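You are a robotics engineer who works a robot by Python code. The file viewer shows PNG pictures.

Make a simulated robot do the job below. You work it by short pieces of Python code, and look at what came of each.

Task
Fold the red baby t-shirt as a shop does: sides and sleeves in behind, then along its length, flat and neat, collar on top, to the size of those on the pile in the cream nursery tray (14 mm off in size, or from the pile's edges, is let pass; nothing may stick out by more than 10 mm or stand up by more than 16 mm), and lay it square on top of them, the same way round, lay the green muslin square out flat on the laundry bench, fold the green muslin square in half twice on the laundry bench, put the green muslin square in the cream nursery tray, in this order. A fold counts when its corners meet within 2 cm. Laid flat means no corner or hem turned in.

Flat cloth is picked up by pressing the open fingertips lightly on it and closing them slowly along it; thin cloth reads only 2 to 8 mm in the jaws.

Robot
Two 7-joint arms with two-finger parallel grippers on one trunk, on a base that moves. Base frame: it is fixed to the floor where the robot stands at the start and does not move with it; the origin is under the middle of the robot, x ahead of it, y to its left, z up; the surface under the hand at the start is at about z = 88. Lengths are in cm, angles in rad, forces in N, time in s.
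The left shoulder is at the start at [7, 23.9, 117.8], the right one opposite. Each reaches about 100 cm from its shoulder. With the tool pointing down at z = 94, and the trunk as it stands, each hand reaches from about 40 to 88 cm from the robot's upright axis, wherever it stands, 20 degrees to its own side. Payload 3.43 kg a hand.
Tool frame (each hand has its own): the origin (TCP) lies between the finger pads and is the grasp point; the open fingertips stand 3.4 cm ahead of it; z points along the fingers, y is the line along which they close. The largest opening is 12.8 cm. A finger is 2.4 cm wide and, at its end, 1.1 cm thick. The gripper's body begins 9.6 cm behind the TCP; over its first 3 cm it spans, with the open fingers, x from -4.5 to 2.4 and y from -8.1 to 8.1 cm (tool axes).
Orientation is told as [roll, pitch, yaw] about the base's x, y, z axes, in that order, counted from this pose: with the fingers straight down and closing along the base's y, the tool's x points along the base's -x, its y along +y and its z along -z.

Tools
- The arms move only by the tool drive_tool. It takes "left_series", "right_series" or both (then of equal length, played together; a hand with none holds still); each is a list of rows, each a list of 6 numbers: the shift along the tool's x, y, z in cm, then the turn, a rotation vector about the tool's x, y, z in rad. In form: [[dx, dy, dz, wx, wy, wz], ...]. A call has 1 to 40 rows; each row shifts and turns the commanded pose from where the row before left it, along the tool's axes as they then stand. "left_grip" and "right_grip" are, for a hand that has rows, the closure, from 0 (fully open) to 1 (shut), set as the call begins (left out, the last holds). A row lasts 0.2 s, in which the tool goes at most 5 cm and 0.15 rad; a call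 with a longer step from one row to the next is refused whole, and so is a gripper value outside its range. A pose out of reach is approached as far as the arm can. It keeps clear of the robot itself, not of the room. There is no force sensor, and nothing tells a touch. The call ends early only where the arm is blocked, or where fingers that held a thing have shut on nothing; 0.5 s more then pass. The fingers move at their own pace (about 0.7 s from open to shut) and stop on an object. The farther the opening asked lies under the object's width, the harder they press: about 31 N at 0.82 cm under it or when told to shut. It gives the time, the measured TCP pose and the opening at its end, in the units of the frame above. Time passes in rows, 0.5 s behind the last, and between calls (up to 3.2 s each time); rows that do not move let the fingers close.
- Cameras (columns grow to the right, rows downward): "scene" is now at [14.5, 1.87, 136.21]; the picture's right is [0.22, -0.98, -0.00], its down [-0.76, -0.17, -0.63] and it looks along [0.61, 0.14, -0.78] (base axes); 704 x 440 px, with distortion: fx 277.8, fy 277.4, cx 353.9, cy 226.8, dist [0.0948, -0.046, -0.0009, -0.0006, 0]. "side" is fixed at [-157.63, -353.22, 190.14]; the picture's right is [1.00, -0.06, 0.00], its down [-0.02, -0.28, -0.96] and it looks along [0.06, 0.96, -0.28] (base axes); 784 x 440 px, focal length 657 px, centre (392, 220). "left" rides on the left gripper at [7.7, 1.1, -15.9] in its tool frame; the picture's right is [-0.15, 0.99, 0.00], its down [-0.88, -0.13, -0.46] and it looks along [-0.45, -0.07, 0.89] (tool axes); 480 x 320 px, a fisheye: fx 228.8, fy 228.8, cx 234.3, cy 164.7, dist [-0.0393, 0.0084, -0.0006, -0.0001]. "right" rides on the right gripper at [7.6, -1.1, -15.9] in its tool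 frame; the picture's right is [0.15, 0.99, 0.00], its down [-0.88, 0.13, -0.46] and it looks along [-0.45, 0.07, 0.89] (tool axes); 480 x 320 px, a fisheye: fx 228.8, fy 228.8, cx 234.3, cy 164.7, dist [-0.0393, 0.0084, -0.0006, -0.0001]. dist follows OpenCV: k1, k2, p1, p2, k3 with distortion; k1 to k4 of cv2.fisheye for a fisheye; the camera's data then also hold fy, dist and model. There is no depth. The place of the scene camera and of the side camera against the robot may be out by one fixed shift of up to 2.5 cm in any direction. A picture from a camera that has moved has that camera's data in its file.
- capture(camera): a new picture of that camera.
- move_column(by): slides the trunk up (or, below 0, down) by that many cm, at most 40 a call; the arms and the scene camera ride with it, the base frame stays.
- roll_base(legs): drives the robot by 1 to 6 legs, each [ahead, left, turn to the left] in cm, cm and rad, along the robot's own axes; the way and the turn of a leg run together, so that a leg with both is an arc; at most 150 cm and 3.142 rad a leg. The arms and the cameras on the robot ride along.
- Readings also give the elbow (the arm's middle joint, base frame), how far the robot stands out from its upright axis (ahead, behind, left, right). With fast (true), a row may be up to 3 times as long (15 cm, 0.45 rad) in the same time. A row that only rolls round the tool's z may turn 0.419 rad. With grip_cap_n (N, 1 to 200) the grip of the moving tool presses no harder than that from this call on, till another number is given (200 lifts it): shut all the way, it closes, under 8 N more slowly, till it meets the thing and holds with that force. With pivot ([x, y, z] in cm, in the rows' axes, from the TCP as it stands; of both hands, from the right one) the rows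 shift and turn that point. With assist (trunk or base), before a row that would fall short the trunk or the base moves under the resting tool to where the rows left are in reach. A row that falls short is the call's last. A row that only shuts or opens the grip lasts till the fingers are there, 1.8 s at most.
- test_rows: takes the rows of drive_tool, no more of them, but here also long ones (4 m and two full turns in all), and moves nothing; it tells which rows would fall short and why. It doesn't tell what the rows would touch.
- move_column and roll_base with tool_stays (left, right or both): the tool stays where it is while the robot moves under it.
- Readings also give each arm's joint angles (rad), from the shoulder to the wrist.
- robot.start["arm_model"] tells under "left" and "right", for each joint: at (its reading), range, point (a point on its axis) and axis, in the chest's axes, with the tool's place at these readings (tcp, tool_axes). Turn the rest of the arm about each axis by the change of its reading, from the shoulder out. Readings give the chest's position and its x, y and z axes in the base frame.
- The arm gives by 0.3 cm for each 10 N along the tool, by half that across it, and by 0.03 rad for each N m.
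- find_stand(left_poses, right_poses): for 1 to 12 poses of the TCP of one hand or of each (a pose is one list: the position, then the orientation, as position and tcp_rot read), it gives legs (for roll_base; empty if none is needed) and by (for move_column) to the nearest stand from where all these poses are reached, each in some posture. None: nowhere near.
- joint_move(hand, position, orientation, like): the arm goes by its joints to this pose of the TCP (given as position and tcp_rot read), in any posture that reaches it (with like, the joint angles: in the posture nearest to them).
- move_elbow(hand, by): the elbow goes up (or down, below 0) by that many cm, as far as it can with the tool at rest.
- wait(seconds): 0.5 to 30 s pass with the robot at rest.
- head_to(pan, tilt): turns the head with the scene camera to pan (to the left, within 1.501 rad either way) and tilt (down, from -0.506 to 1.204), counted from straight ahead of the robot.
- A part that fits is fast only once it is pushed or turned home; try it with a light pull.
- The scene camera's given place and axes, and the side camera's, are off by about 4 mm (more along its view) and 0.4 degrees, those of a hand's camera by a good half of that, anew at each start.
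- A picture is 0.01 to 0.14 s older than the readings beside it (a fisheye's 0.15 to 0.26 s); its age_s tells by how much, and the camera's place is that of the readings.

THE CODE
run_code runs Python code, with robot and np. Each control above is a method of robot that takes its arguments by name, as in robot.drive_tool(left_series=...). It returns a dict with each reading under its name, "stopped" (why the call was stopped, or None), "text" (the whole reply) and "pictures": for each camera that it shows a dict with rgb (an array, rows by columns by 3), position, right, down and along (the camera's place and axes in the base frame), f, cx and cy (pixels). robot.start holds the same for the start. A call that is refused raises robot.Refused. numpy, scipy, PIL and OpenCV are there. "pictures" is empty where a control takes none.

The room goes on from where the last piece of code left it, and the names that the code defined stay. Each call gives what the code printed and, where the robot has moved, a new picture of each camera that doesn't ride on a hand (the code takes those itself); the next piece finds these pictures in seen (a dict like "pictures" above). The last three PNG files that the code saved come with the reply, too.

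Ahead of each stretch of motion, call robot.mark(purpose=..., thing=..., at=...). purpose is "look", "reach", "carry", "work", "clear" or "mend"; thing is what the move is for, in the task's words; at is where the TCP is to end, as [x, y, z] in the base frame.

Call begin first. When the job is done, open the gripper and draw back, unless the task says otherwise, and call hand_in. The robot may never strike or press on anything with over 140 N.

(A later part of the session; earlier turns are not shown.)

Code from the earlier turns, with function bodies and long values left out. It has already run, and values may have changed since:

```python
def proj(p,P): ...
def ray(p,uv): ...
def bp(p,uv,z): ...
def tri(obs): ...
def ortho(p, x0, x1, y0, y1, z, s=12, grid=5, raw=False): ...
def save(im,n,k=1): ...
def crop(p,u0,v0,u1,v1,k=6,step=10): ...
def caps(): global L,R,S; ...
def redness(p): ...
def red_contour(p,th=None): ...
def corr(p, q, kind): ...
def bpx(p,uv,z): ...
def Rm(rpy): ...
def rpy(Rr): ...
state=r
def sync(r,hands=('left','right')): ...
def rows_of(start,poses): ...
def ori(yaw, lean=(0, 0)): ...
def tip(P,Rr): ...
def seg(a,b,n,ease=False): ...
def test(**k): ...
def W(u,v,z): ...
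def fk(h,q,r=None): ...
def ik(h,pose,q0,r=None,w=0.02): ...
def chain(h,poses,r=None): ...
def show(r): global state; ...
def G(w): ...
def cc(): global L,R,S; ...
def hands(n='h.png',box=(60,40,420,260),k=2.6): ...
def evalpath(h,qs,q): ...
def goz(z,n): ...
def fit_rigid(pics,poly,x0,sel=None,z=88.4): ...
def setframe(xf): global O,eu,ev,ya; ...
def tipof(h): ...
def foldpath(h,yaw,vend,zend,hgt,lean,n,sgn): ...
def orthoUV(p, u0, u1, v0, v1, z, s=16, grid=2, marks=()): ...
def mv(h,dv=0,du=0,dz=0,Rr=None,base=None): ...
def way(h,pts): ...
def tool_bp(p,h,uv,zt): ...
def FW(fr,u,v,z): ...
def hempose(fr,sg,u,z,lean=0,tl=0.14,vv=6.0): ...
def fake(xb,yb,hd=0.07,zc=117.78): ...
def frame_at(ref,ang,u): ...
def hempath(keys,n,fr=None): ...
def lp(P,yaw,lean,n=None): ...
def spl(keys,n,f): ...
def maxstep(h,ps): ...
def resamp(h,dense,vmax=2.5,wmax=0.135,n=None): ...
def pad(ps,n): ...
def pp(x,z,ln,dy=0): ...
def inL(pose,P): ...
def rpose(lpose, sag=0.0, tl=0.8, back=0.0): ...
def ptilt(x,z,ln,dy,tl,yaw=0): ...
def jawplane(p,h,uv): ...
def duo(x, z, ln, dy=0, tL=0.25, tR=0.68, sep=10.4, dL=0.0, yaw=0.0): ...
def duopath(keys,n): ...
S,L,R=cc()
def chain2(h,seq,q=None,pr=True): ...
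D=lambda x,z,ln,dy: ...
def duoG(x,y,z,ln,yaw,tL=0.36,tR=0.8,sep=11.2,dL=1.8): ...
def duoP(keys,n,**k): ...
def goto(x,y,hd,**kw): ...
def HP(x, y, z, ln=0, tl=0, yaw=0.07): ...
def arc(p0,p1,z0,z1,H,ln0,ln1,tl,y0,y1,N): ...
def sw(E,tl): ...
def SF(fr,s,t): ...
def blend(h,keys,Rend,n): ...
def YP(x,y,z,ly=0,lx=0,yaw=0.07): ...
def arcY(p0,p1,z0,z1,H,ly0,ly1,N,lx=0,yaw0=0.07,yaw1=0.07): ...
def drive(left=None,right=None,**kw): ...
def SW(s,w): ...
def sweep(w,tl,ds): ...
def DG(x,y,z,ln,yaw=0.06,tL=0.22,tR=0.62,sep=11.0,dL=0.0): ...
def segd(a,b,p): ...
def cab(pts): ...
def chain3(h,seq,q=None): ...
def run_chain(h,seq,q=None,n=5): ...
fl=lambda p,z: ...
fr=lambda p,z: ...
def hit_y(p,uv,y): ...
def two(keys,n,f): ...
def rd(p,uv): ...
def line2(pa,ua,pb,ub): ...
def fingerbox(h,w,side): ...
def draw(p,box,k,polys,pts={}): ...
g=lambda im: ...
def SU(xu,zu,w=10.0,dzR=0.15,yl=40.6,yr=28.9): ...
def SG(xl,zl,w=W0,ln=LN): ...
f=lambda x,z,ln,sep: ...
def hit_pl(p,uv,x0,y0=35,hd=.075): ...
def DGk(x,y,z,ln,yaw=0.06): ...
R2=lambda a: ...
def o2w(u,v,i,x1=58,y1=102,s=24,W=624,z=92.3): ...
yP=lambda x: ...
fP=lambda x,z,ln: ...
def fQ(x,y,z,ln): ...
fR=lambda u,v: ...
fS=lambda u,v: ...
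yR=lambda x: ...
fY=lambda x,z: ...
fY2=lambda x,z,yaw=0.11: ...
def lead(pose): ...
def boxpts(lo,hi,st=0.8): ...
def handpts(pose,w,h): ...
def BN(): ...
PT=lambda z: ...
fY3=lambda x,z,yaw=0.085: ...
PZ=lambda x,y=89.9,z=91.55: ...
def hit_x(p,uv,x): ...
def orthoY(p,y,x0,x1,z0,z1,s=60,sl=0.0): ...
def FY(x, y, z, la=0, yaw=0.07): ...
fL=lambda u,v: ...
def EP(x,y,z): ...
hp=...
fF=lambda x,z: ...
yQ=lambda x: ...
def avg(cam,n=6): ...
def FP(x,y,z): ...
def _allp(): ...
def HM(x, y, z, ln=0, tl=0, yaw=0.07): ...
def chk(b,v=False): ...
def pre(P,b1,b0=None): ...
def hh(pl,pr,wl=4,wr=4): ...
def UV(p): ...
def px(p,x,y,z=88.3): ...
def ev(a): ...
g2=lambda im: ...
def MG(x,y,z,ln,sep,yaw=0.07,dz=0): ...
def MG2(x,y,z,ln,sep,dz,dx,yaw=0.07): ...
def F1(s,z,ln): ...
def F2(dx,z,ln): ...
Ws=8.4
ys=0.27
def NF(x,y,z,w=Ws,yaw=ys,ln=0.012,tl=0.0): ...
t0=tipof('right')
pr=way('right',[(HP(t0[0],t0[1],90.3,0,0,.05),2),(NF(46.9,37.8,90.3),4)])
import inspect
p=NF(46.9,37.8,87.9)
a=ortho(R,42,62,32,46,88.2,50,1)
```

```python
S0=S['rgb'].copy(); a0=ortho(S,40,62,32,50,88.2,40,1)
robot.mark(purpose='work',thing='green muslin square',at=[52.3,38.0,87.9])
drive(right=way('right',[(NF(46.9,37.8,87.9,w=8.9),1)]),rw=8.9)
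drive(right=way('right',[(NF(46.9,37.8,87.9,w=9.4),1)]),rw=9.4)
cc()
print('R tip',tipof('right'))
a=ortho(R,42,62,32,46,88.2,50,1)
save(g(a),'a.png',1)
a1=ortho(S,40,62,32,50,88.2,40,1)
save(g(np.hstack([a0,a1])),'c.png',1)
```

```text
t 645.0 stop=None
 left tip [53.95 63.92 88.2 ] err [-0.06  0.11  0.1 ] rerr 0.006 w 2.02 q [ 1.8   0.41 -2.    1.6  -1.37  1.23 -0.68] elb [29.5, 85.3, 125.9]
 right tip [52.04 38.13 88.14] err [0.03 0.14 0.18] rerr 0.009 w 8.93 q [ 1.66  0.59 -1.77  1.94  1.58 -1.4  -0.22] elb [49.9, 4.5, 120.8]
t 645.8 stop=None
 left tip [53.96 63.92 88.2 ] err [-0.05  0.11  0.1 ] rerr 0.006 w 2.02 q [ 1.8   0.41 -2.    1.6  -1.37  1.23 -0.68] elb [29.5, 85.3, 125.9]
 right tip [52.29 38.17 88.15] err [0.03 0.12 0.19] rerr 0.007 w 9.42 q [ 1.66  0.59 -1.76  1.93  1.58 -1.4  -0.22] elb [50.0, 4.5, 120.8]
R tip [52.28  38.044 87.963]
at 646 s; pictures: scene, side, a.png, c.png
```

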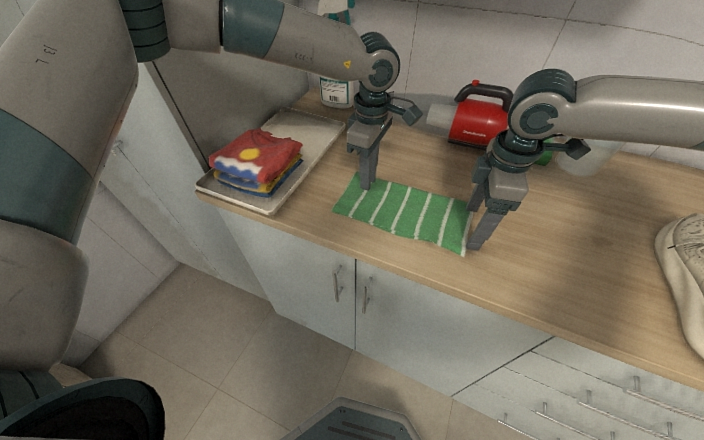

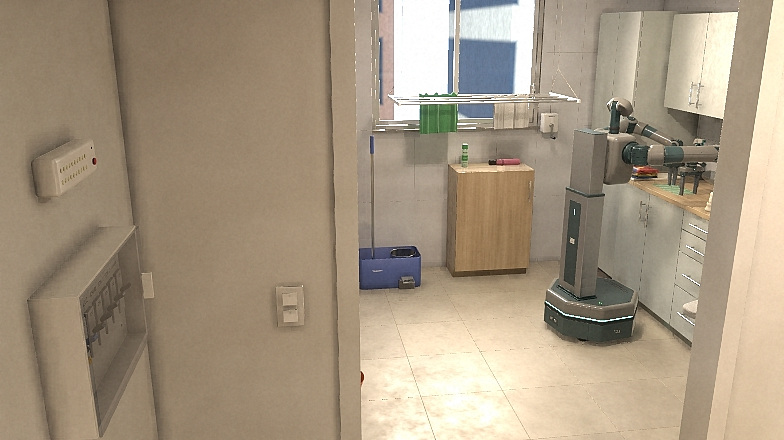

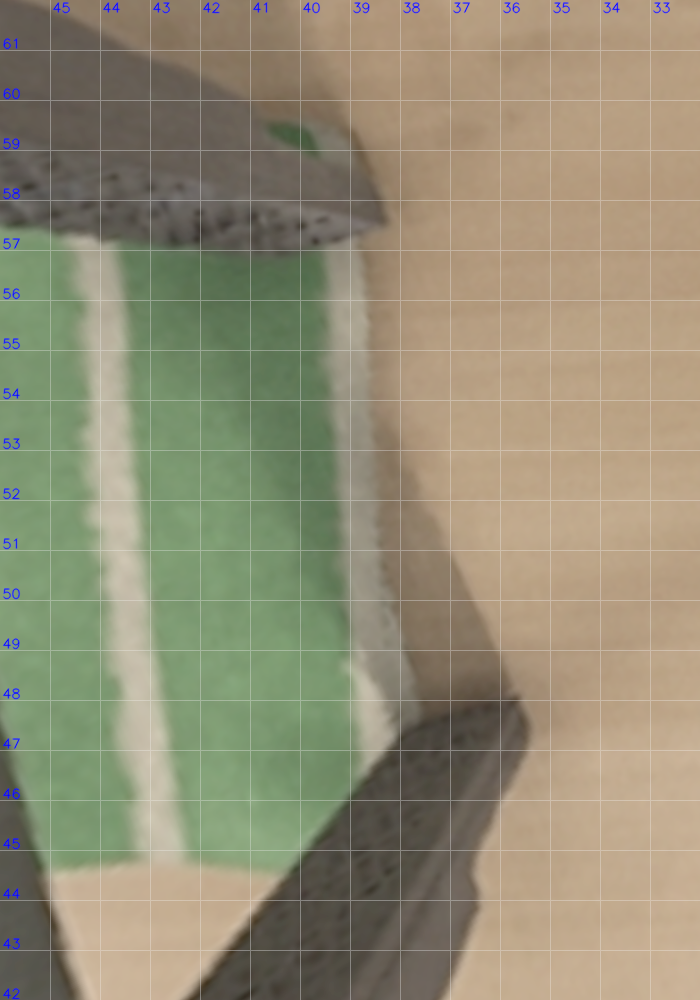

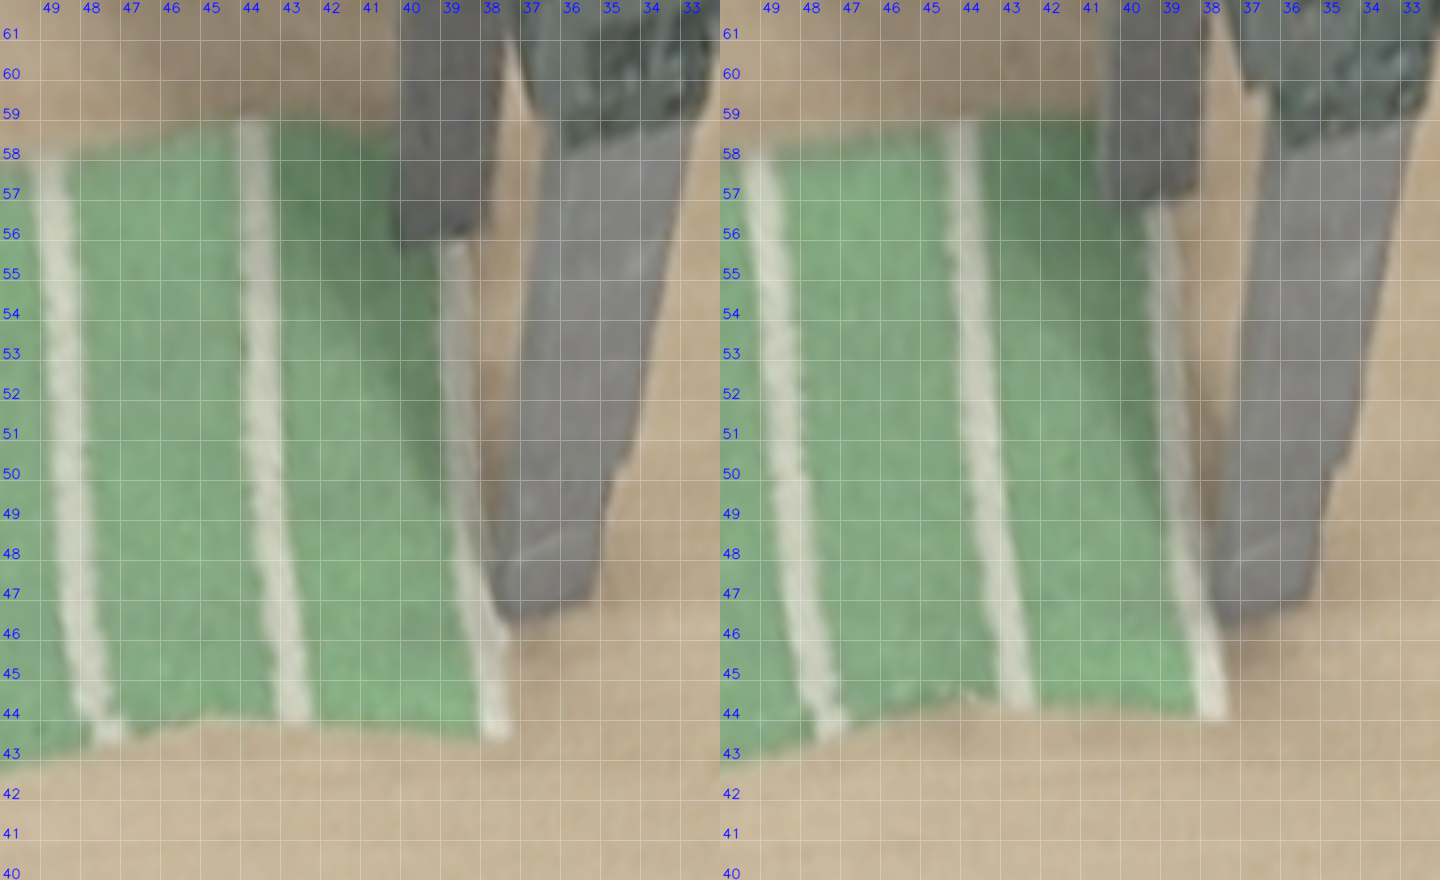

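```python
Sa=avg('scene'); Ra=avg('right'); La=avg('left')
print(type(Sa))
cc()
S2=dict(S); S2['rgb']=Sa['rgb'] if isinstance(Sa,dict) else Sa
R2=dict(R); R2['rgb']=Ra['rgb'] if isinstance(Ra,dict) else Ra
L2=dict(L); L2['rgb']=La['rgb'] if isinstance(La,dict) else La
save(g(ortho(S2,41,51,34,46,88.2,80,1)),'a.png',1)
save(g(ortho(L2,40,62,32,56,88.2,40,1)),'b.png',1)
save(g(ortho(R2,43,53,34,44,88.2,90,1)),'c.png',1)
```

```text
<class 'numpy.ndarray'>
at 646 s; pictures: a.png, b.png, c.png
```

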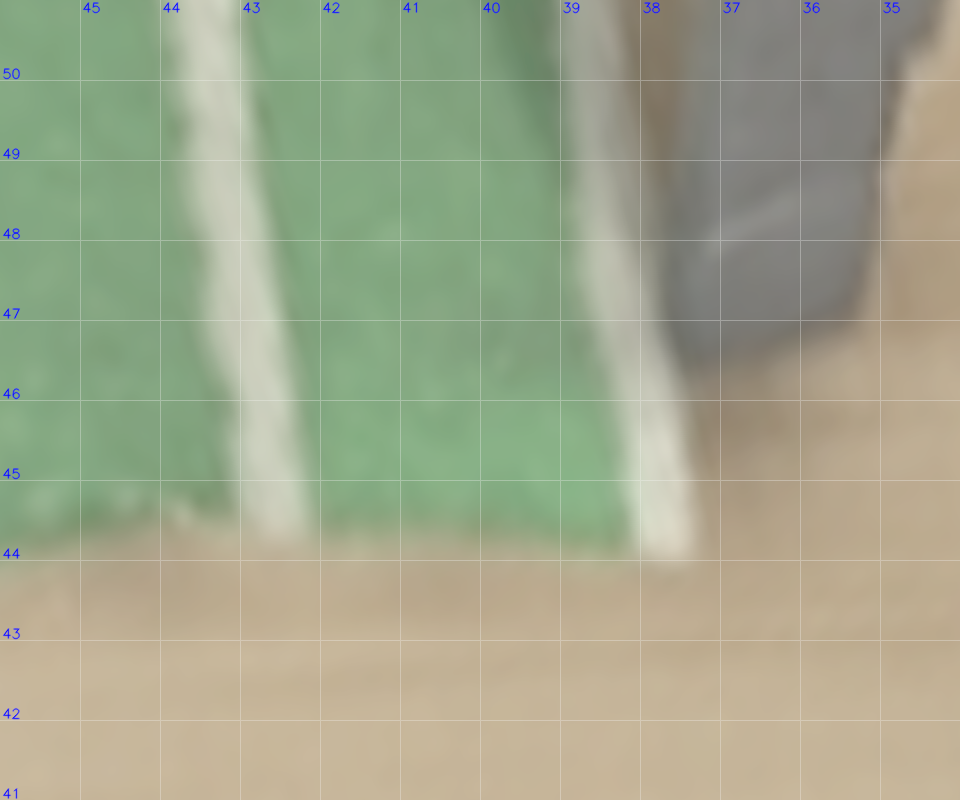

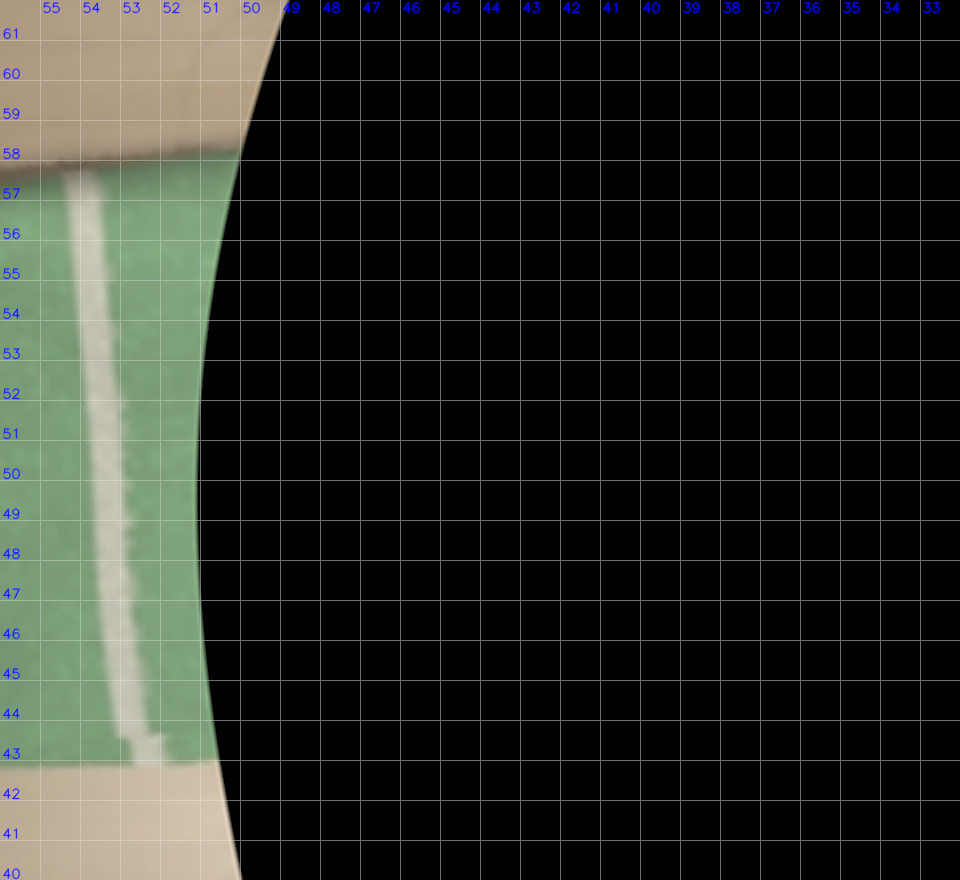

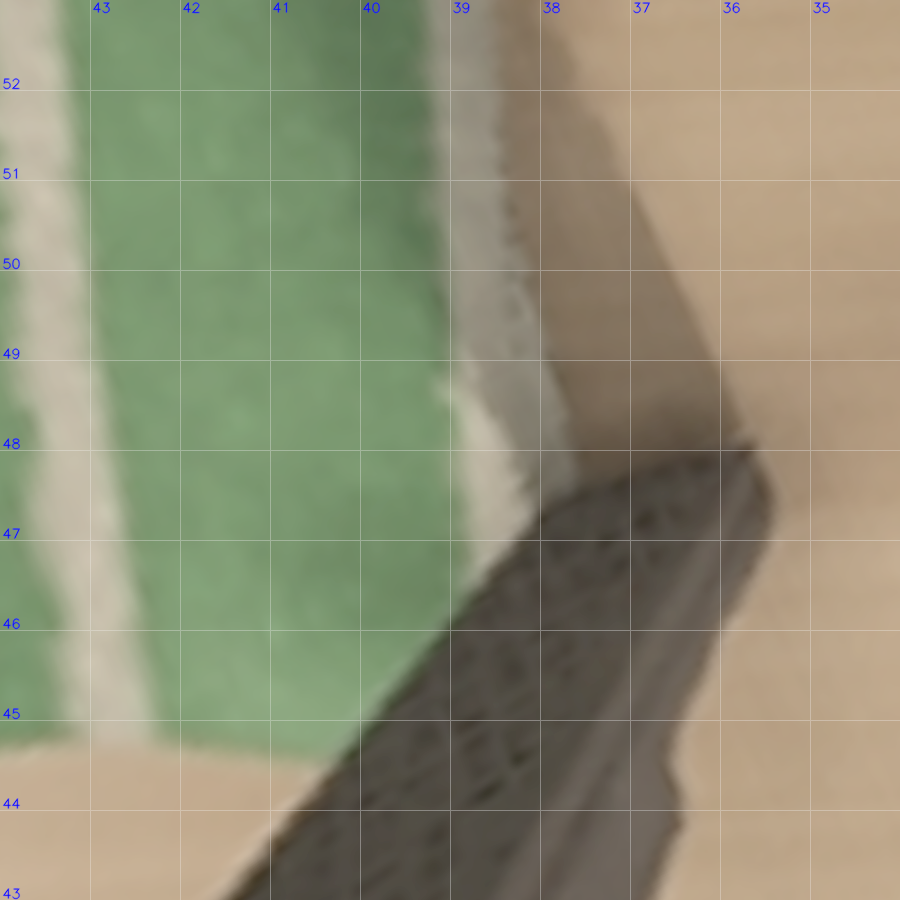

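```python
a0=ortho(S2,40,62,32,50,88.2,40,1)
robot.mark(purpose='work',thing='green muslin square',at=[52.7,38.1,87.9])
drive(right=way('right',[(NF(46.9,37.8,87.87,w=9.8),1)]),rw=9.8,quiet=True)
drive(right=way('right',[(NF(46.9,37.8,87.87,w=10.2),1)]),rw=10.2)
def AV(cam):
    a=avg(cam); cc()
    p=dict({'scene':S,'left':L,'right':R}[cam]); p['rgb']=a; return p
S2=AV('scene'); R2=AV('right')
save(g(ortho(R2,42,62,32,46,88.2,50,1)),'a.png',1)
a1=ortho(S2,40,62,32,50,88.2,40,1)
save(g(np.hstack([a0,a1])),'c.png',1)
```

```text
t 647.3 stop=None
 left tip [53.95 63.93 88.21] err [-0.06  0.12  0.11] rerr 0.006 w 2.02 q [ 1.8   0.41 -2.    1.6  -1.37  1.23 -0.68] elb [29.5, 85.3, 125.9]
 right tip [52.65 38.26 88.16] err [-0.01  0.11  0.22] rerr 0.006 w 10.21 q [ 1.66  0.58 -1.76  1.92  1.58 -1.4  -0.24] elb [50.0, 4.7, 120.8]
at 647 s; pictures: scene, side, a.png, c.png
```

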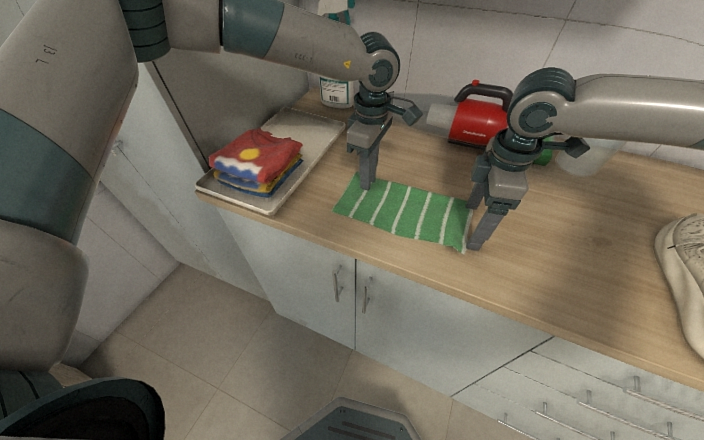

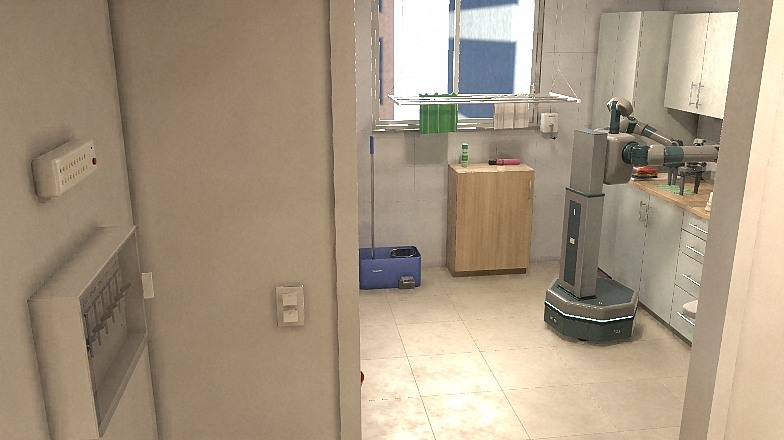

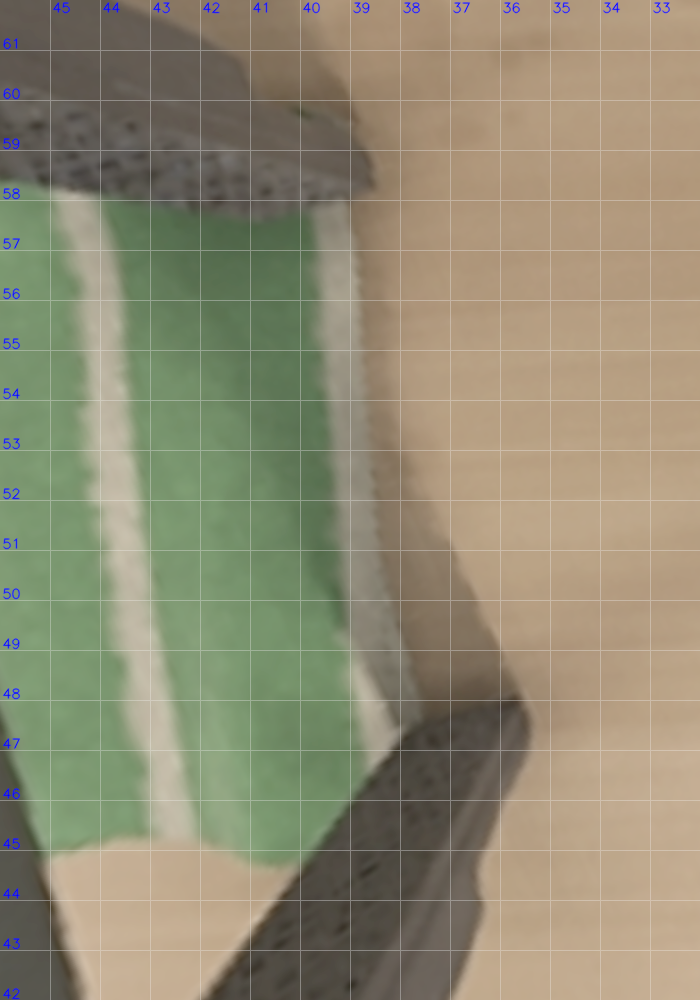

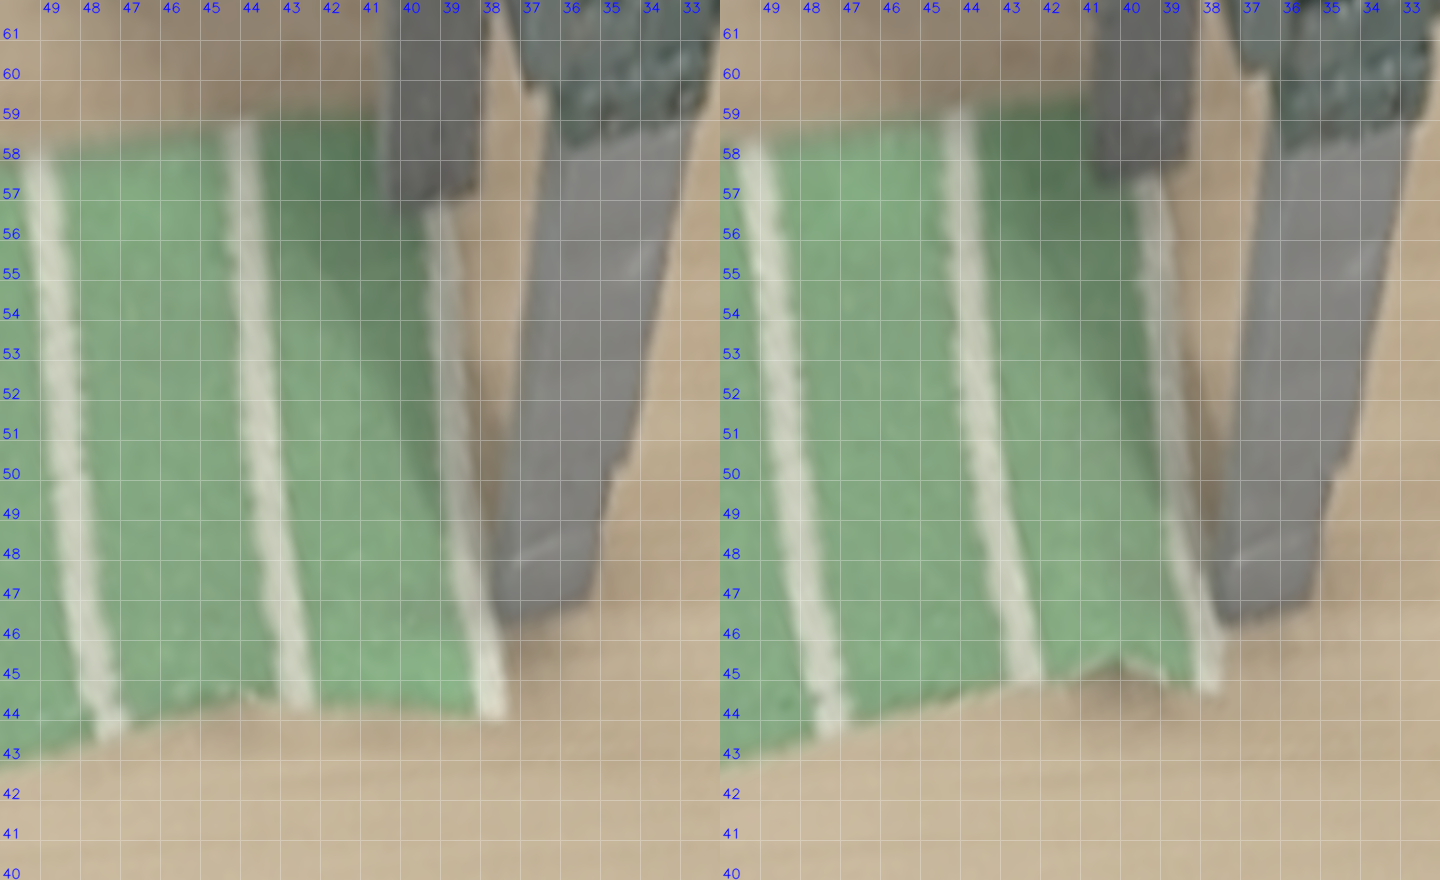

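```python
save(g(ortho(S2,41,51,34,46,88.2,80,1)),'a.png',1)
u=proj(S2,np.array([45.5,39,88.2])); print(u)
u=np.ravel(u)
save(g(crop(S2,int(u[0])-22,int(u[1])-16,int(u[0])+22,int(u[1])+14,22,5)),'b.png',1)
save(g(ortho(R2,43,53,34,46,88.2,80,1)),'c.png',1)
```

```text
[457.184 247.95 ]
at 647 s; pictures: a.png, b.png, c.png
```

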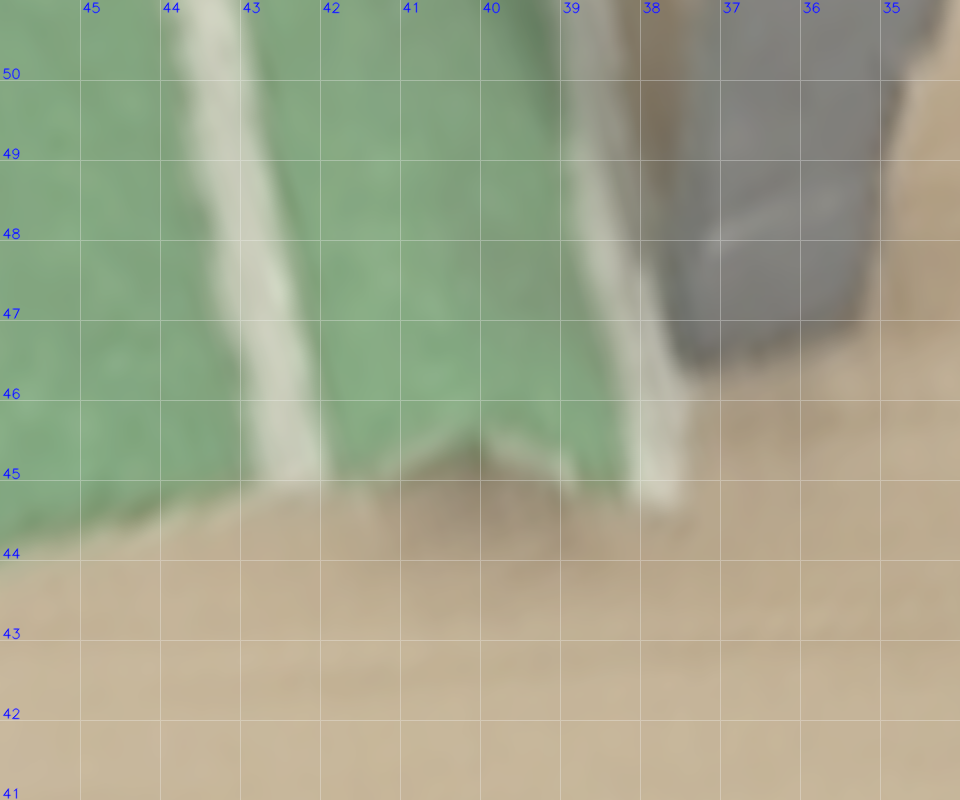

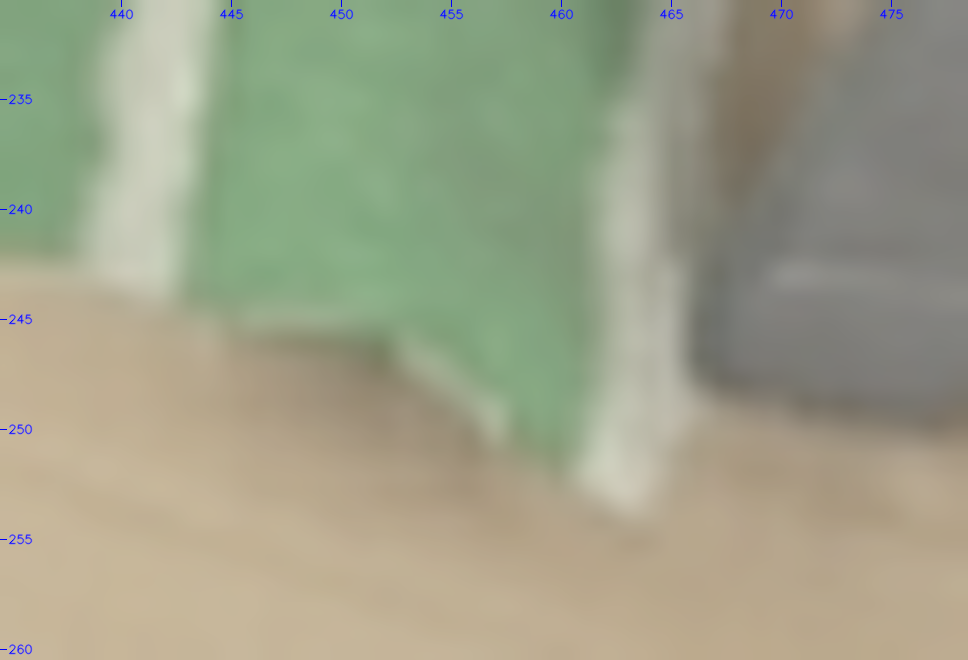

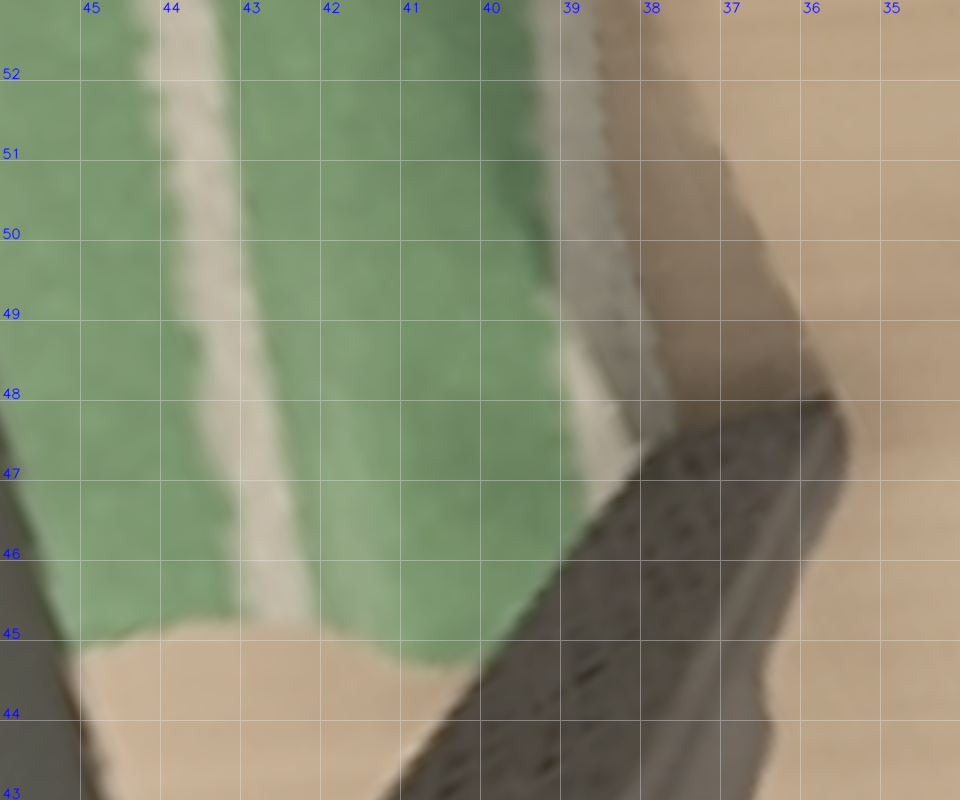

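```python
robot.mark(purpose='clear',thing='green muslin square',at=[52.7,37.0,91.5])
drive(right=way('right',[(NF(46.9,37.7,88.8,w=10.2),2),(NF(47.4,36.6,91.5,w=10.2),3)]))
S2=AV('scene'); R2=AV('right')
save(g(ortho(S2,41,51,34,46,88.2,80,1)),'a.png',1)
save(g(ortho(S2,40,62,32,72,88.2,25,2)),'b.png',1)
save(g(ortho(R2,42,62,32,46,88.2,50,1)),'c.png',1)
```

```text
t 648.8 stop=None
 left tip [53.97 63.92 88.2 ] err [-0.04  0.11  0.1 ] rerr 0.006 w 2.02 q [ 1.8   0.41 -2.    1.6  -1.37  1.24 -0.68] elb [29.5, 85.3, 125.9]
 right tip [53.23 37.01 91.53] err [ 0.06  0.05 -0.04] rerr 0.003 w 10.21 q [ 1.72  0.61 -1.75  1.93  1.64 -1.44 -0.26] elb [49.4, 3.4, 123.0]
at 649 s; pictures: scene, side, a.png, b.png, c.png
```

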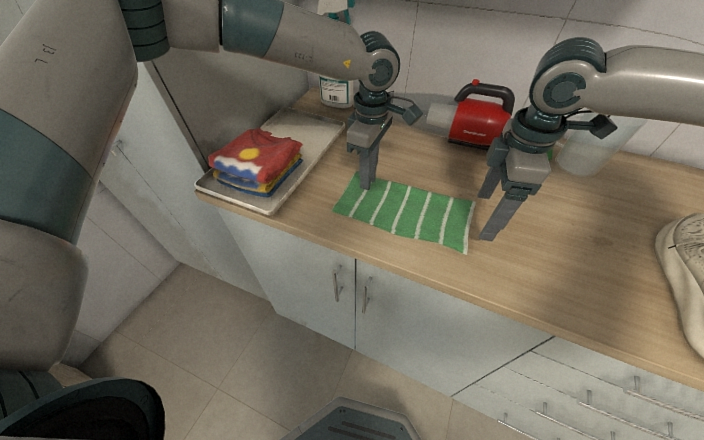

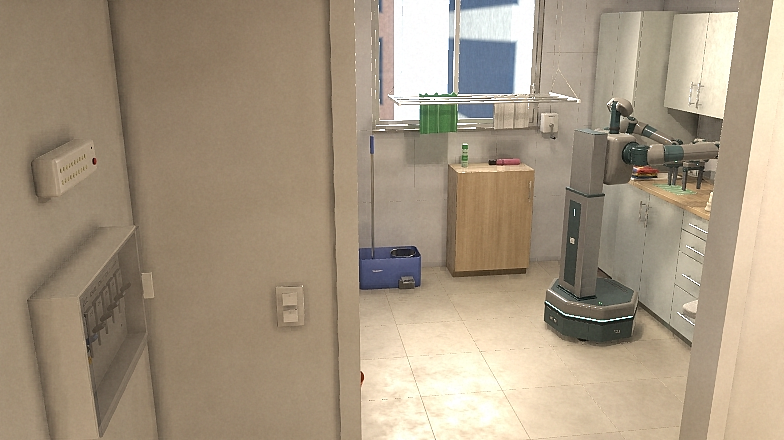

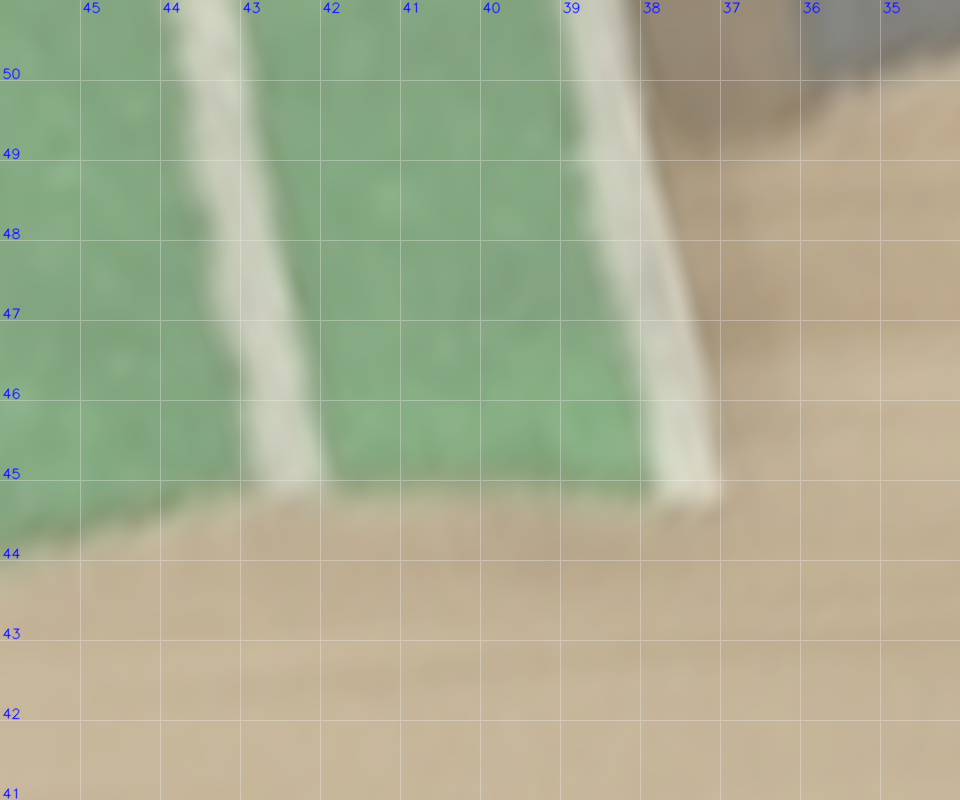

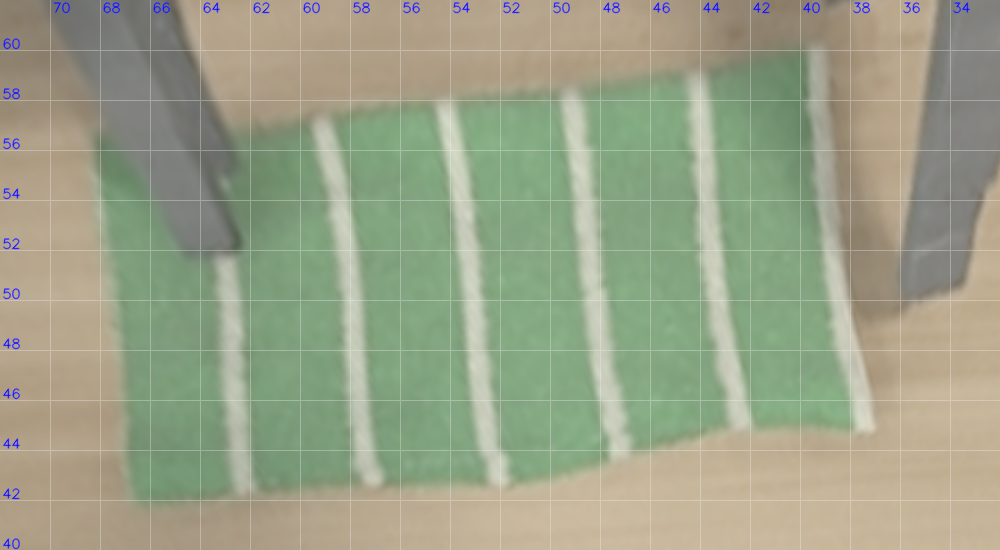

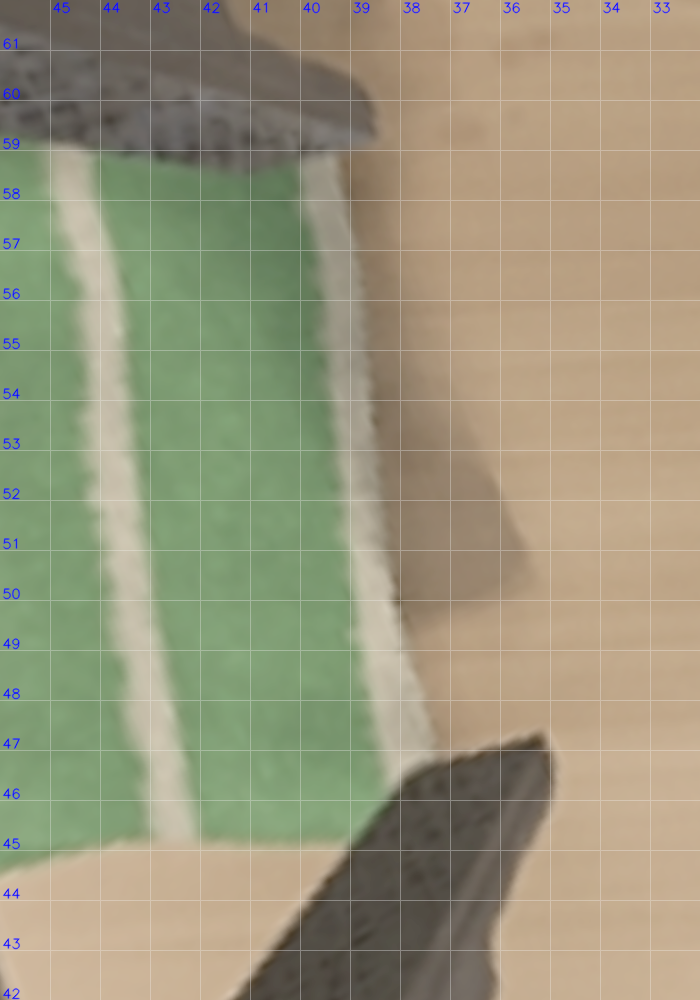

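```python
import inspect
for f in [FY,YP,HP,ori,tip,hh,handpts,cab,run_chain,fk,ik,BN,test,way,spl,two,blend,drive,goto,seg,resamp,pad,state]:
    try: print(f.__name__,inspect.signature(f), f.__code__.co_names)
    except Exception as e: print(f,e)
print(FY(56,54,88,0.5,0.07))
print(tip([45,53,88],ori(0.07,(-.1,-.5))))
hp=handpts(tip([0,0,0],ori(0,(0,0))),5.2) if handpts.__code__.co_argcount>=2 else None
print(type(hp), np.shape(hp))
hp=np.array(hp)
for z0 in range(0,46,3):
    m=(hp[:,2]>=z0)&(hp[:,2]<z0+3)
    if m.any(): print(z0, hp[m].min(0).round(1), hp[m].max(0).round(1))
am=robot.start['arm_model']
print([ (j['range']) for j in am['left']['joints']] if 'joints' in am['left'] else am['left'])
```

```text
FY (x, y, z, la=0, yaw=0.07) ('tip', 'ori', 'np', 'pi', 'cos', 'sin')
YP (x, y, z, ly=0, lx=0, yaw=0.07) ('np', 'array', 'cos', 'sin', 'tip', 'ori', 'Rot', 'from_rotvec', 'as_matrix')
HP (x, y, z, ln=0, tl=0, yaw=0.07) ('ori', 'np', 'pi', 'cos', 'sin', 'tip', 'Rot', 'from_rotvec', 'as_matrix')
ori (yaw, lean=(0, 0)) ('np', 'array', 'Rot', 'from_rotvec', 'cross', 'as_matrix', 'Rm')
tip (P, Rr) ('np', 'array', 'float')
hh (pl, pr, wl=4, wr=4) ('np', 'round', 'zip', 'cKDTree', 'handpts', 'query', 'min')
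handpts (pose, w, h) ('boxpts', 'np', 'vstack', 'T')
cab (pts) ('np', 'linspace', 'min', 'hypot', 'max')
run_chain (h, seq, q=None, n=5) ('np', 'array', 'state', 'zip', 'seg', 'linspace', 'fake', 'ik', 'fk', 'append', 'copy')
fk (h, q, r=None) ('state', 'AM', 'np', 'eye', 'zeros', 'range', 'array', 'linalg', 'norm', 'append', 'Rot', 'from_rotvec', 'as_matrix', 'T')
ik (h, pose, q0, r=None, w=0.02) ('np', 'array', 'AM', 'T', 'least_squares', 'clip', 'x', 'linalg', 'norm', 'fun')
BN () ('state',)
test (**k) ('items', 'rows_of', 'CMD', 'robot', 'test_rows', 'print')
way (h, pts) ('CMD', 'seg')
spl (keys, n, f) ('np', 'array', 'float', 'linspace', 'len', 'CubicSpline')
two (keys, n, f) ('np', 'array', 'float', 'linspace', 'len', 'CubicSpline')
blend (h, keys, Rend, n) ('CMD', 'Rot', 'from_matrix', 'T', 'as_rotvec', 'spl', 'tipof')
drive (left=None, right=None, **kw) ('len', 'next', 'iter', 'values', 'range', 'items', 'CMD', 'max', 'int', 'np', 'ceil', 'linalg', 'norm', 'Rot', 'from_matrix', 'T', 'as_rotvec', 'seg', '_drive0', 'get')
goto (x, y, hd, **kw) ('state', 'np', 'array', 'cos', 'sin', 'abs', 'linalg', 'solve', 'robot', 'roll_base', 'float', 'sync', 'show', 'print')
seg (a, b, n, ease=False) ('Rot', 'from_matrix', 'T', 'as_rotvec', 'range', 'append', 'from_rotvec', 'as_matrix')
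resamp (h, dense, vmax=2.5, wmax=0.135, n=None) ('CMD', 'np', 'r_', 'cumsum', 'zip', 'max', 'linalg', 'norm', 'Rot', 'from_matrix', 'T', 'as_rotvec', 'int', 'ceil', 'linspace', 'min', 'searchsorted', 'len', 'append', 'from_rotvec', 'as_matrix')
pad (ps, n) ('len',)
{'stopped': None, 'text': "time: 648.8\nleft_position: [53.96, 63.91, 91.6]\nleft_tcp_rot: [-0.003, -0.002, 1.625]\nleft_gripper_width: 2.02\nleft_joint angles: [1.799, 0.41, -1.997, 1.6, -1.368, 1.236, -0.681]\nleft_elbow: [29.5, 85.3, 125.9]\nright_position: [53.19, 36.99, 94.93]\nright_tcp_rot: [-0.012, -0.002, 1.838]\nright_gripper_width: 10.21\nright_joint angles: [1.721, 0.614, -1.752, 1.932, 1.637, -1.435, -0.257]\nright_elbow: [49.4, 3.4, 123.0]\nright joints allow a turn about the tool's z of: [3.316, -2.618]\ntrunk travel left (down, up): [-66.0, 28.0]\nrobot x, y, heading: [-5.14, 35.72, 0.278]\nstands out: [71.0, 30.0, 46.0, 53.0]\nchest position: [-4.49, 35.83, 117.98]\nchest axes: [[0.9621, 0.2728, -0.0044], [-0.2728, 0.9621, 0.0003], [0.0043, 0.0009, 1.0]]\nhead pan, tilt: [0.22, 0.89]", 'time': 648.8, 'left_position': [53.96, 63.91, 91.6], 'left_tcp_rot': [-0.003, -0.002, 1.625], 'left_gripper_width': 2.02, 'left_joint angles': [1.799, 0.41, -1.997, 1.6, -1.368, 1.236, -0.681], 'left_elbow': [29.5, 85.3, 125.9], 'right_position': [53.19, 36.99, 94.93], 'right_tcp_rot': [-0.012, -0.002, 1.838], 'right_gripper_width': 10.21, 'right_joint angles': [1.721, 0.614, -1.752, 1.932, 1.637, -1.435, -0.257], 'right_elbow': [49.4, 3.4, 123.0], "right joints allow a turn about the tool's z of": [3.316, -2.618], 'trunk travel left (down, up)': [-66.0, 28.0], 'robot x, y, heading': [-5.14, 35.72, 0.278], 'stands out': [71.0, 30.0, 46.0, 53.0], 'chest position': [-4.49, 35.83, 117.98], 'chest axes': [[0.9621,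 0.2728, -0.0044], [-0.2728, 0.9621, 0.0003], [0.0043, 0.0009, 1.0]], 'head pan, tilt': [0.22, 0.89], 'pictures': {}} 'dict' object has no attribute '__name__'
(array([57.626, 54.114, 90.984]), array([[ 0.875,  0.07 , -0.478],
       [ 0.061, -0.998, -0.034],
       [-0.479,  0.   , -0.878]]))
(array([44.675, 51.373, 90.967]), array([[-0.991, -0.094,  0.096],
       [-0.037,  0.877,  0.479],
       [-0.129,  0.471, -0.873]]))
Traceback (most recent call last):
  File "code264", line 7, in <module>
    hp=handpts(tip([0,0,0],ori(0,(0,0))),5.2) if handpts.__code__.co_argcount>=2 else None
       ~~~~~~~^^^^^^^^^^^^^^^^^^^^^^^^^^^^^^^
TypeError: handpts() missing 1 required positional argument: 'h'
at 649 s; pictures: none, as the robot has not moved
```

```python
hp=np.array(handpts(tip([0,0,0],ori(0,(0,0))),5.2,'right'))
for z0 in range(0,46,3):
    m=(hp[:,2]>=z0)&(hp[:,2]<z0+3)
    if m.any(): print(z0, hp[m].min(0).round(1), hp[m].max(0).round(1))
am=robot.start['arm_model']
print(am['left'].keys())
for h in ['left','right']:
    print(h, am[h])
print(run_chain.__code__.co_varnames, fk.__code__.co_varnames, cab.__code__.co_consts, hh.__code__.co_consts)
r=fk('left',np.array(state['left_joint angles'])); print(r)
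```

```text
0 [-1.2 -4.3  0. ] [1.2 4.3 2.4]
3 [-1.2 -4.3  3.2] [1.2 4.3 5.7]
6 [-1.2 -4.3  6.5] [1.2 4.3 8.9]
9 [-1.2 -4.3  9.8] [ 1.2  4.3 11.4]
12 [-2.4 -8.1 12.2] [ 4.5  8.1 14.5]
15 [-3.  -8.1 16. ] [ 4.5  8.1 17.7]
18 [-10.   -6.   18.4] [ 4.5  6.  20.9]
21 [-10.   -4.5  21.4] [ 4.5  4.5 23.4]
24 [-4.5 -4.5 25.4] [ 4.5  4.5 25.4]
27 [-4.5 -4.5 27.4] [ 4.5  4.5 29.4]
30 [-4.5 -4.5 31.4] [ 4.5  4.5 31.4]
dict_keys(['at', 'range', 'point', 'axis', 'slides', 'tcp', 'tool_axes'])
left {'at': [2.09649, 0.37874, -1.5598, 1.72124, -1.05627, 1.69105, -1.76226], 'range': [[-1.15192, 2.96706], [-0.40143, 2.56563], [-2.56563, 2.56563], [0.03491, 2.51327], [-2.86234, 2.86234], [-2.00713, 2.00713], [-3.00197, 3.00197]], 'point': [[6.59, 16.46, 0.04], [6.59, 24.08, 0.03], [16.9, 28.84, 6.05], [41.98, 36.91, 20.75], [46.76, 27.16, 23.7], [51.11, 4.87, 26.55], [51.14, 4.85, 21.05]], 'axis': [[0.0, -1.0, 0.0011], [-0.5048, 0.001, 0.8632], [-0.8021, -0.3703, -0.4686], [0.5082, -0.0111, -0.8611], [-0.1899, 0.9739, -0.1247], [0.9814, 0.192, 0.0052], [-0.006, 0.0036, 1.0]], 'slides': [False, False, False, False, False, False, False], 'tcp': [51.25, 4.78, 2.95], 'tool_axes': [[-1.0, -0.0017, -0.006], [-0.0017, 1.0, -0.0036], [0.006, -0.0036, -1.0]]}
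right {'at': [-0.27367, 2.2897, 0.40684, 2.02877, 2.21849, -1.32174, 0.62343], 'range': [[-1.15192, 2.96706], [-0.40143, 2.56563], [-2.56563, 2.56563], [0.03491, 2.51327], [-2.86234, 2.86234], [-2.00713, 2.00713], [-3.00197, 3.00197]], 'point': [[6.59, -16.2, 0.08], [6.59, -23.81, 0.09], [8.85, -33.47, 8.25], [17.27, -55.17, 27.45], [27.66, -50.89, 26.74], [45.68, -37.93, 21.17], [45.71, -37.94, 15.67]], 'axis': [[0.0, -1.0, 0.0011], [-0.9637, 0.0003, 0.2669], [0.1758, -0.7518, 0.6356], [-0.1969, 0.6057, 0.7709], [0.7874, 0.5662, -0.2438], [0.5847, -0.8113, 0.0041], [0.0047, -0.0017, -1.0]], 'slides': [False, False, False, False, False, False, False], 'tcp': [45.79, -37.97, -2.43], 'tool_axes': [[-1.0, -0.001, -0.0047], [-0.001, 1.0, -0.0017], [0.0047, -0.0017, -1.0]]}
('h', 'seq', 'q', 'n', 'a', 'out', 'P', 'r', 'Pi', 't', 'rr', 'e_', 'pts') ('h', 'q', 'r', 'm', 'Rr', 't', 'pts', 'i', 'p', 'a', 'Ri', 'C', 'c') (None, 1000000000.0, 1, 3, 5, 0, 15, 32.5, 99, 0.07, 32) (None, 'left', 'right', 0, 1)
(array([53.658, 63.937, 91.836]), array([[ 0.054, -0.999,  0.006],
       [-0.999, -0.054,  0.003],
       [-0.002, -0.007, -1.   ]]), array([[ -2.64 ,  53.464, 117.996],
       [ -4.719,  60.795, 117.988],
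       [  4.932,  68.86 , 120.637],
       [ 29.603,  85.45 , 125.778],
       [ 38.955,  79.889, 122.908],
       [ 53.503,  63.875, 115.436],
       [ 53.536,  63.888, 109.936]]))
at 649 s; pictures: none, as the robot has not moved
```

```python
def FAR(x,y,z,la=0,lo=0,yaw=0.09):
    e=np.array([np.cos(yaw),np.sin(yaw)]); n=np.array([-np.sin(yaw),np.cos(yaw)])
    return tip([x,y,z],ori(yaw+np.pi,tuple(lo*e-la*n)))
def NEAR(x,y,z,la=0,lo=0,yaw=0.09):
    e=np.array([np.cos(yaw),np.sin(yaw)]); n=np.array([-np.sin(yaw),np.cos(yaw)])
    return tip([x,y,z],ori(yaw,tuple(-lo*e-la*n)))
for lo in [0,0.04,0.08,0.12]:
    pl=FAR(56.3,54.0,88,0,lo); pr=NEAR(45.0,53.0,88,0,lo)
    print(lo,hh(pl,pr,5.2,5.2))
for lo in [0,0.05,0.1]:
    pl=FAR(56.3,54.0,88.2,0,lo); pr=NEAR(45.0,53.0,88.2,0,lo)
    Lw=way('left',[(HP(56,63.8,93,0,0,.05),1),(FAR(60,58,94,0,lo),1),(FAR(56.3,54,92,0,lo),1),(pl,1)])
    Rw=way('right',[(NF(47.4,36.6,93,w=10.2),1),(NEAR(44,43,94,0,lo),1),(NEAR(45,53,92,0,lo),1),(pr,1)])
    print('---',lo); test(left=Lw,right=Rw)
```

```text
Traceback (most recent call last):
  File "code266", line 9, in <module>
    print(lo,hh(pl,pr,5.2,5.2))
             ~~^^^^^^^^^^^^^^^
  File "code211", line 9, in hh
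    def hh(pl,pr,wl=4,wr=4): return np.round([cKDTree(handpts(a,wl,'left')).query(handpts(b,wr,'right'))[0].min() for a,b in zip(pl,pr)],1)
                                                      ~~~~~~~^^^^^^^^^^^^^
  File "code176", line 4, in handpts
    P,Rr=pose;s=1 if h=='left' else -1
    ^^^^
ValueError: too many values to unpack (expected 2)
at 649 s; pictures: none, as the robot has not moved
```

```python
for lo in [0,0.04,0.08,0.12]:
    pl=FAR(56.3,54.0,88,0,lo); pr=NEAR(45.0,53.0,88,0,lo)
    print(lo,hh([pl],[pr],5.2,5.2))
for lo in [0,0.05,0.1]:
    pl=FAR(56.3,54.0,88.2,0,lo); pr=NEAR(45.0,53.0,88.2,0,lo)
    Lw=way('left',[(HP(56,63.8,93,0,0,.05),1),(FAR(60,58,94,0,lo),1),(FAR(56.3,54,92,0,lo),1),(pl,1)])
    Rw=way('right',[(NF(47.4,36.6,93,w=10.2),1),(NEAR(44,43,94,0,lo),1),(NEAR(45,53,92,0,lo),1),(pr,1)])
    print('---',lo); test(left=Lw,right=Rw)
```

```text
0 [2.3]
0.04 [3.4]
0.08 [4.5]
0.12 [5.5]
--- 0
every row is in reach
--- 0.05
every row is in reach
--- 0.1
every row is in reach
at 649 s; pictures: scene, side
```

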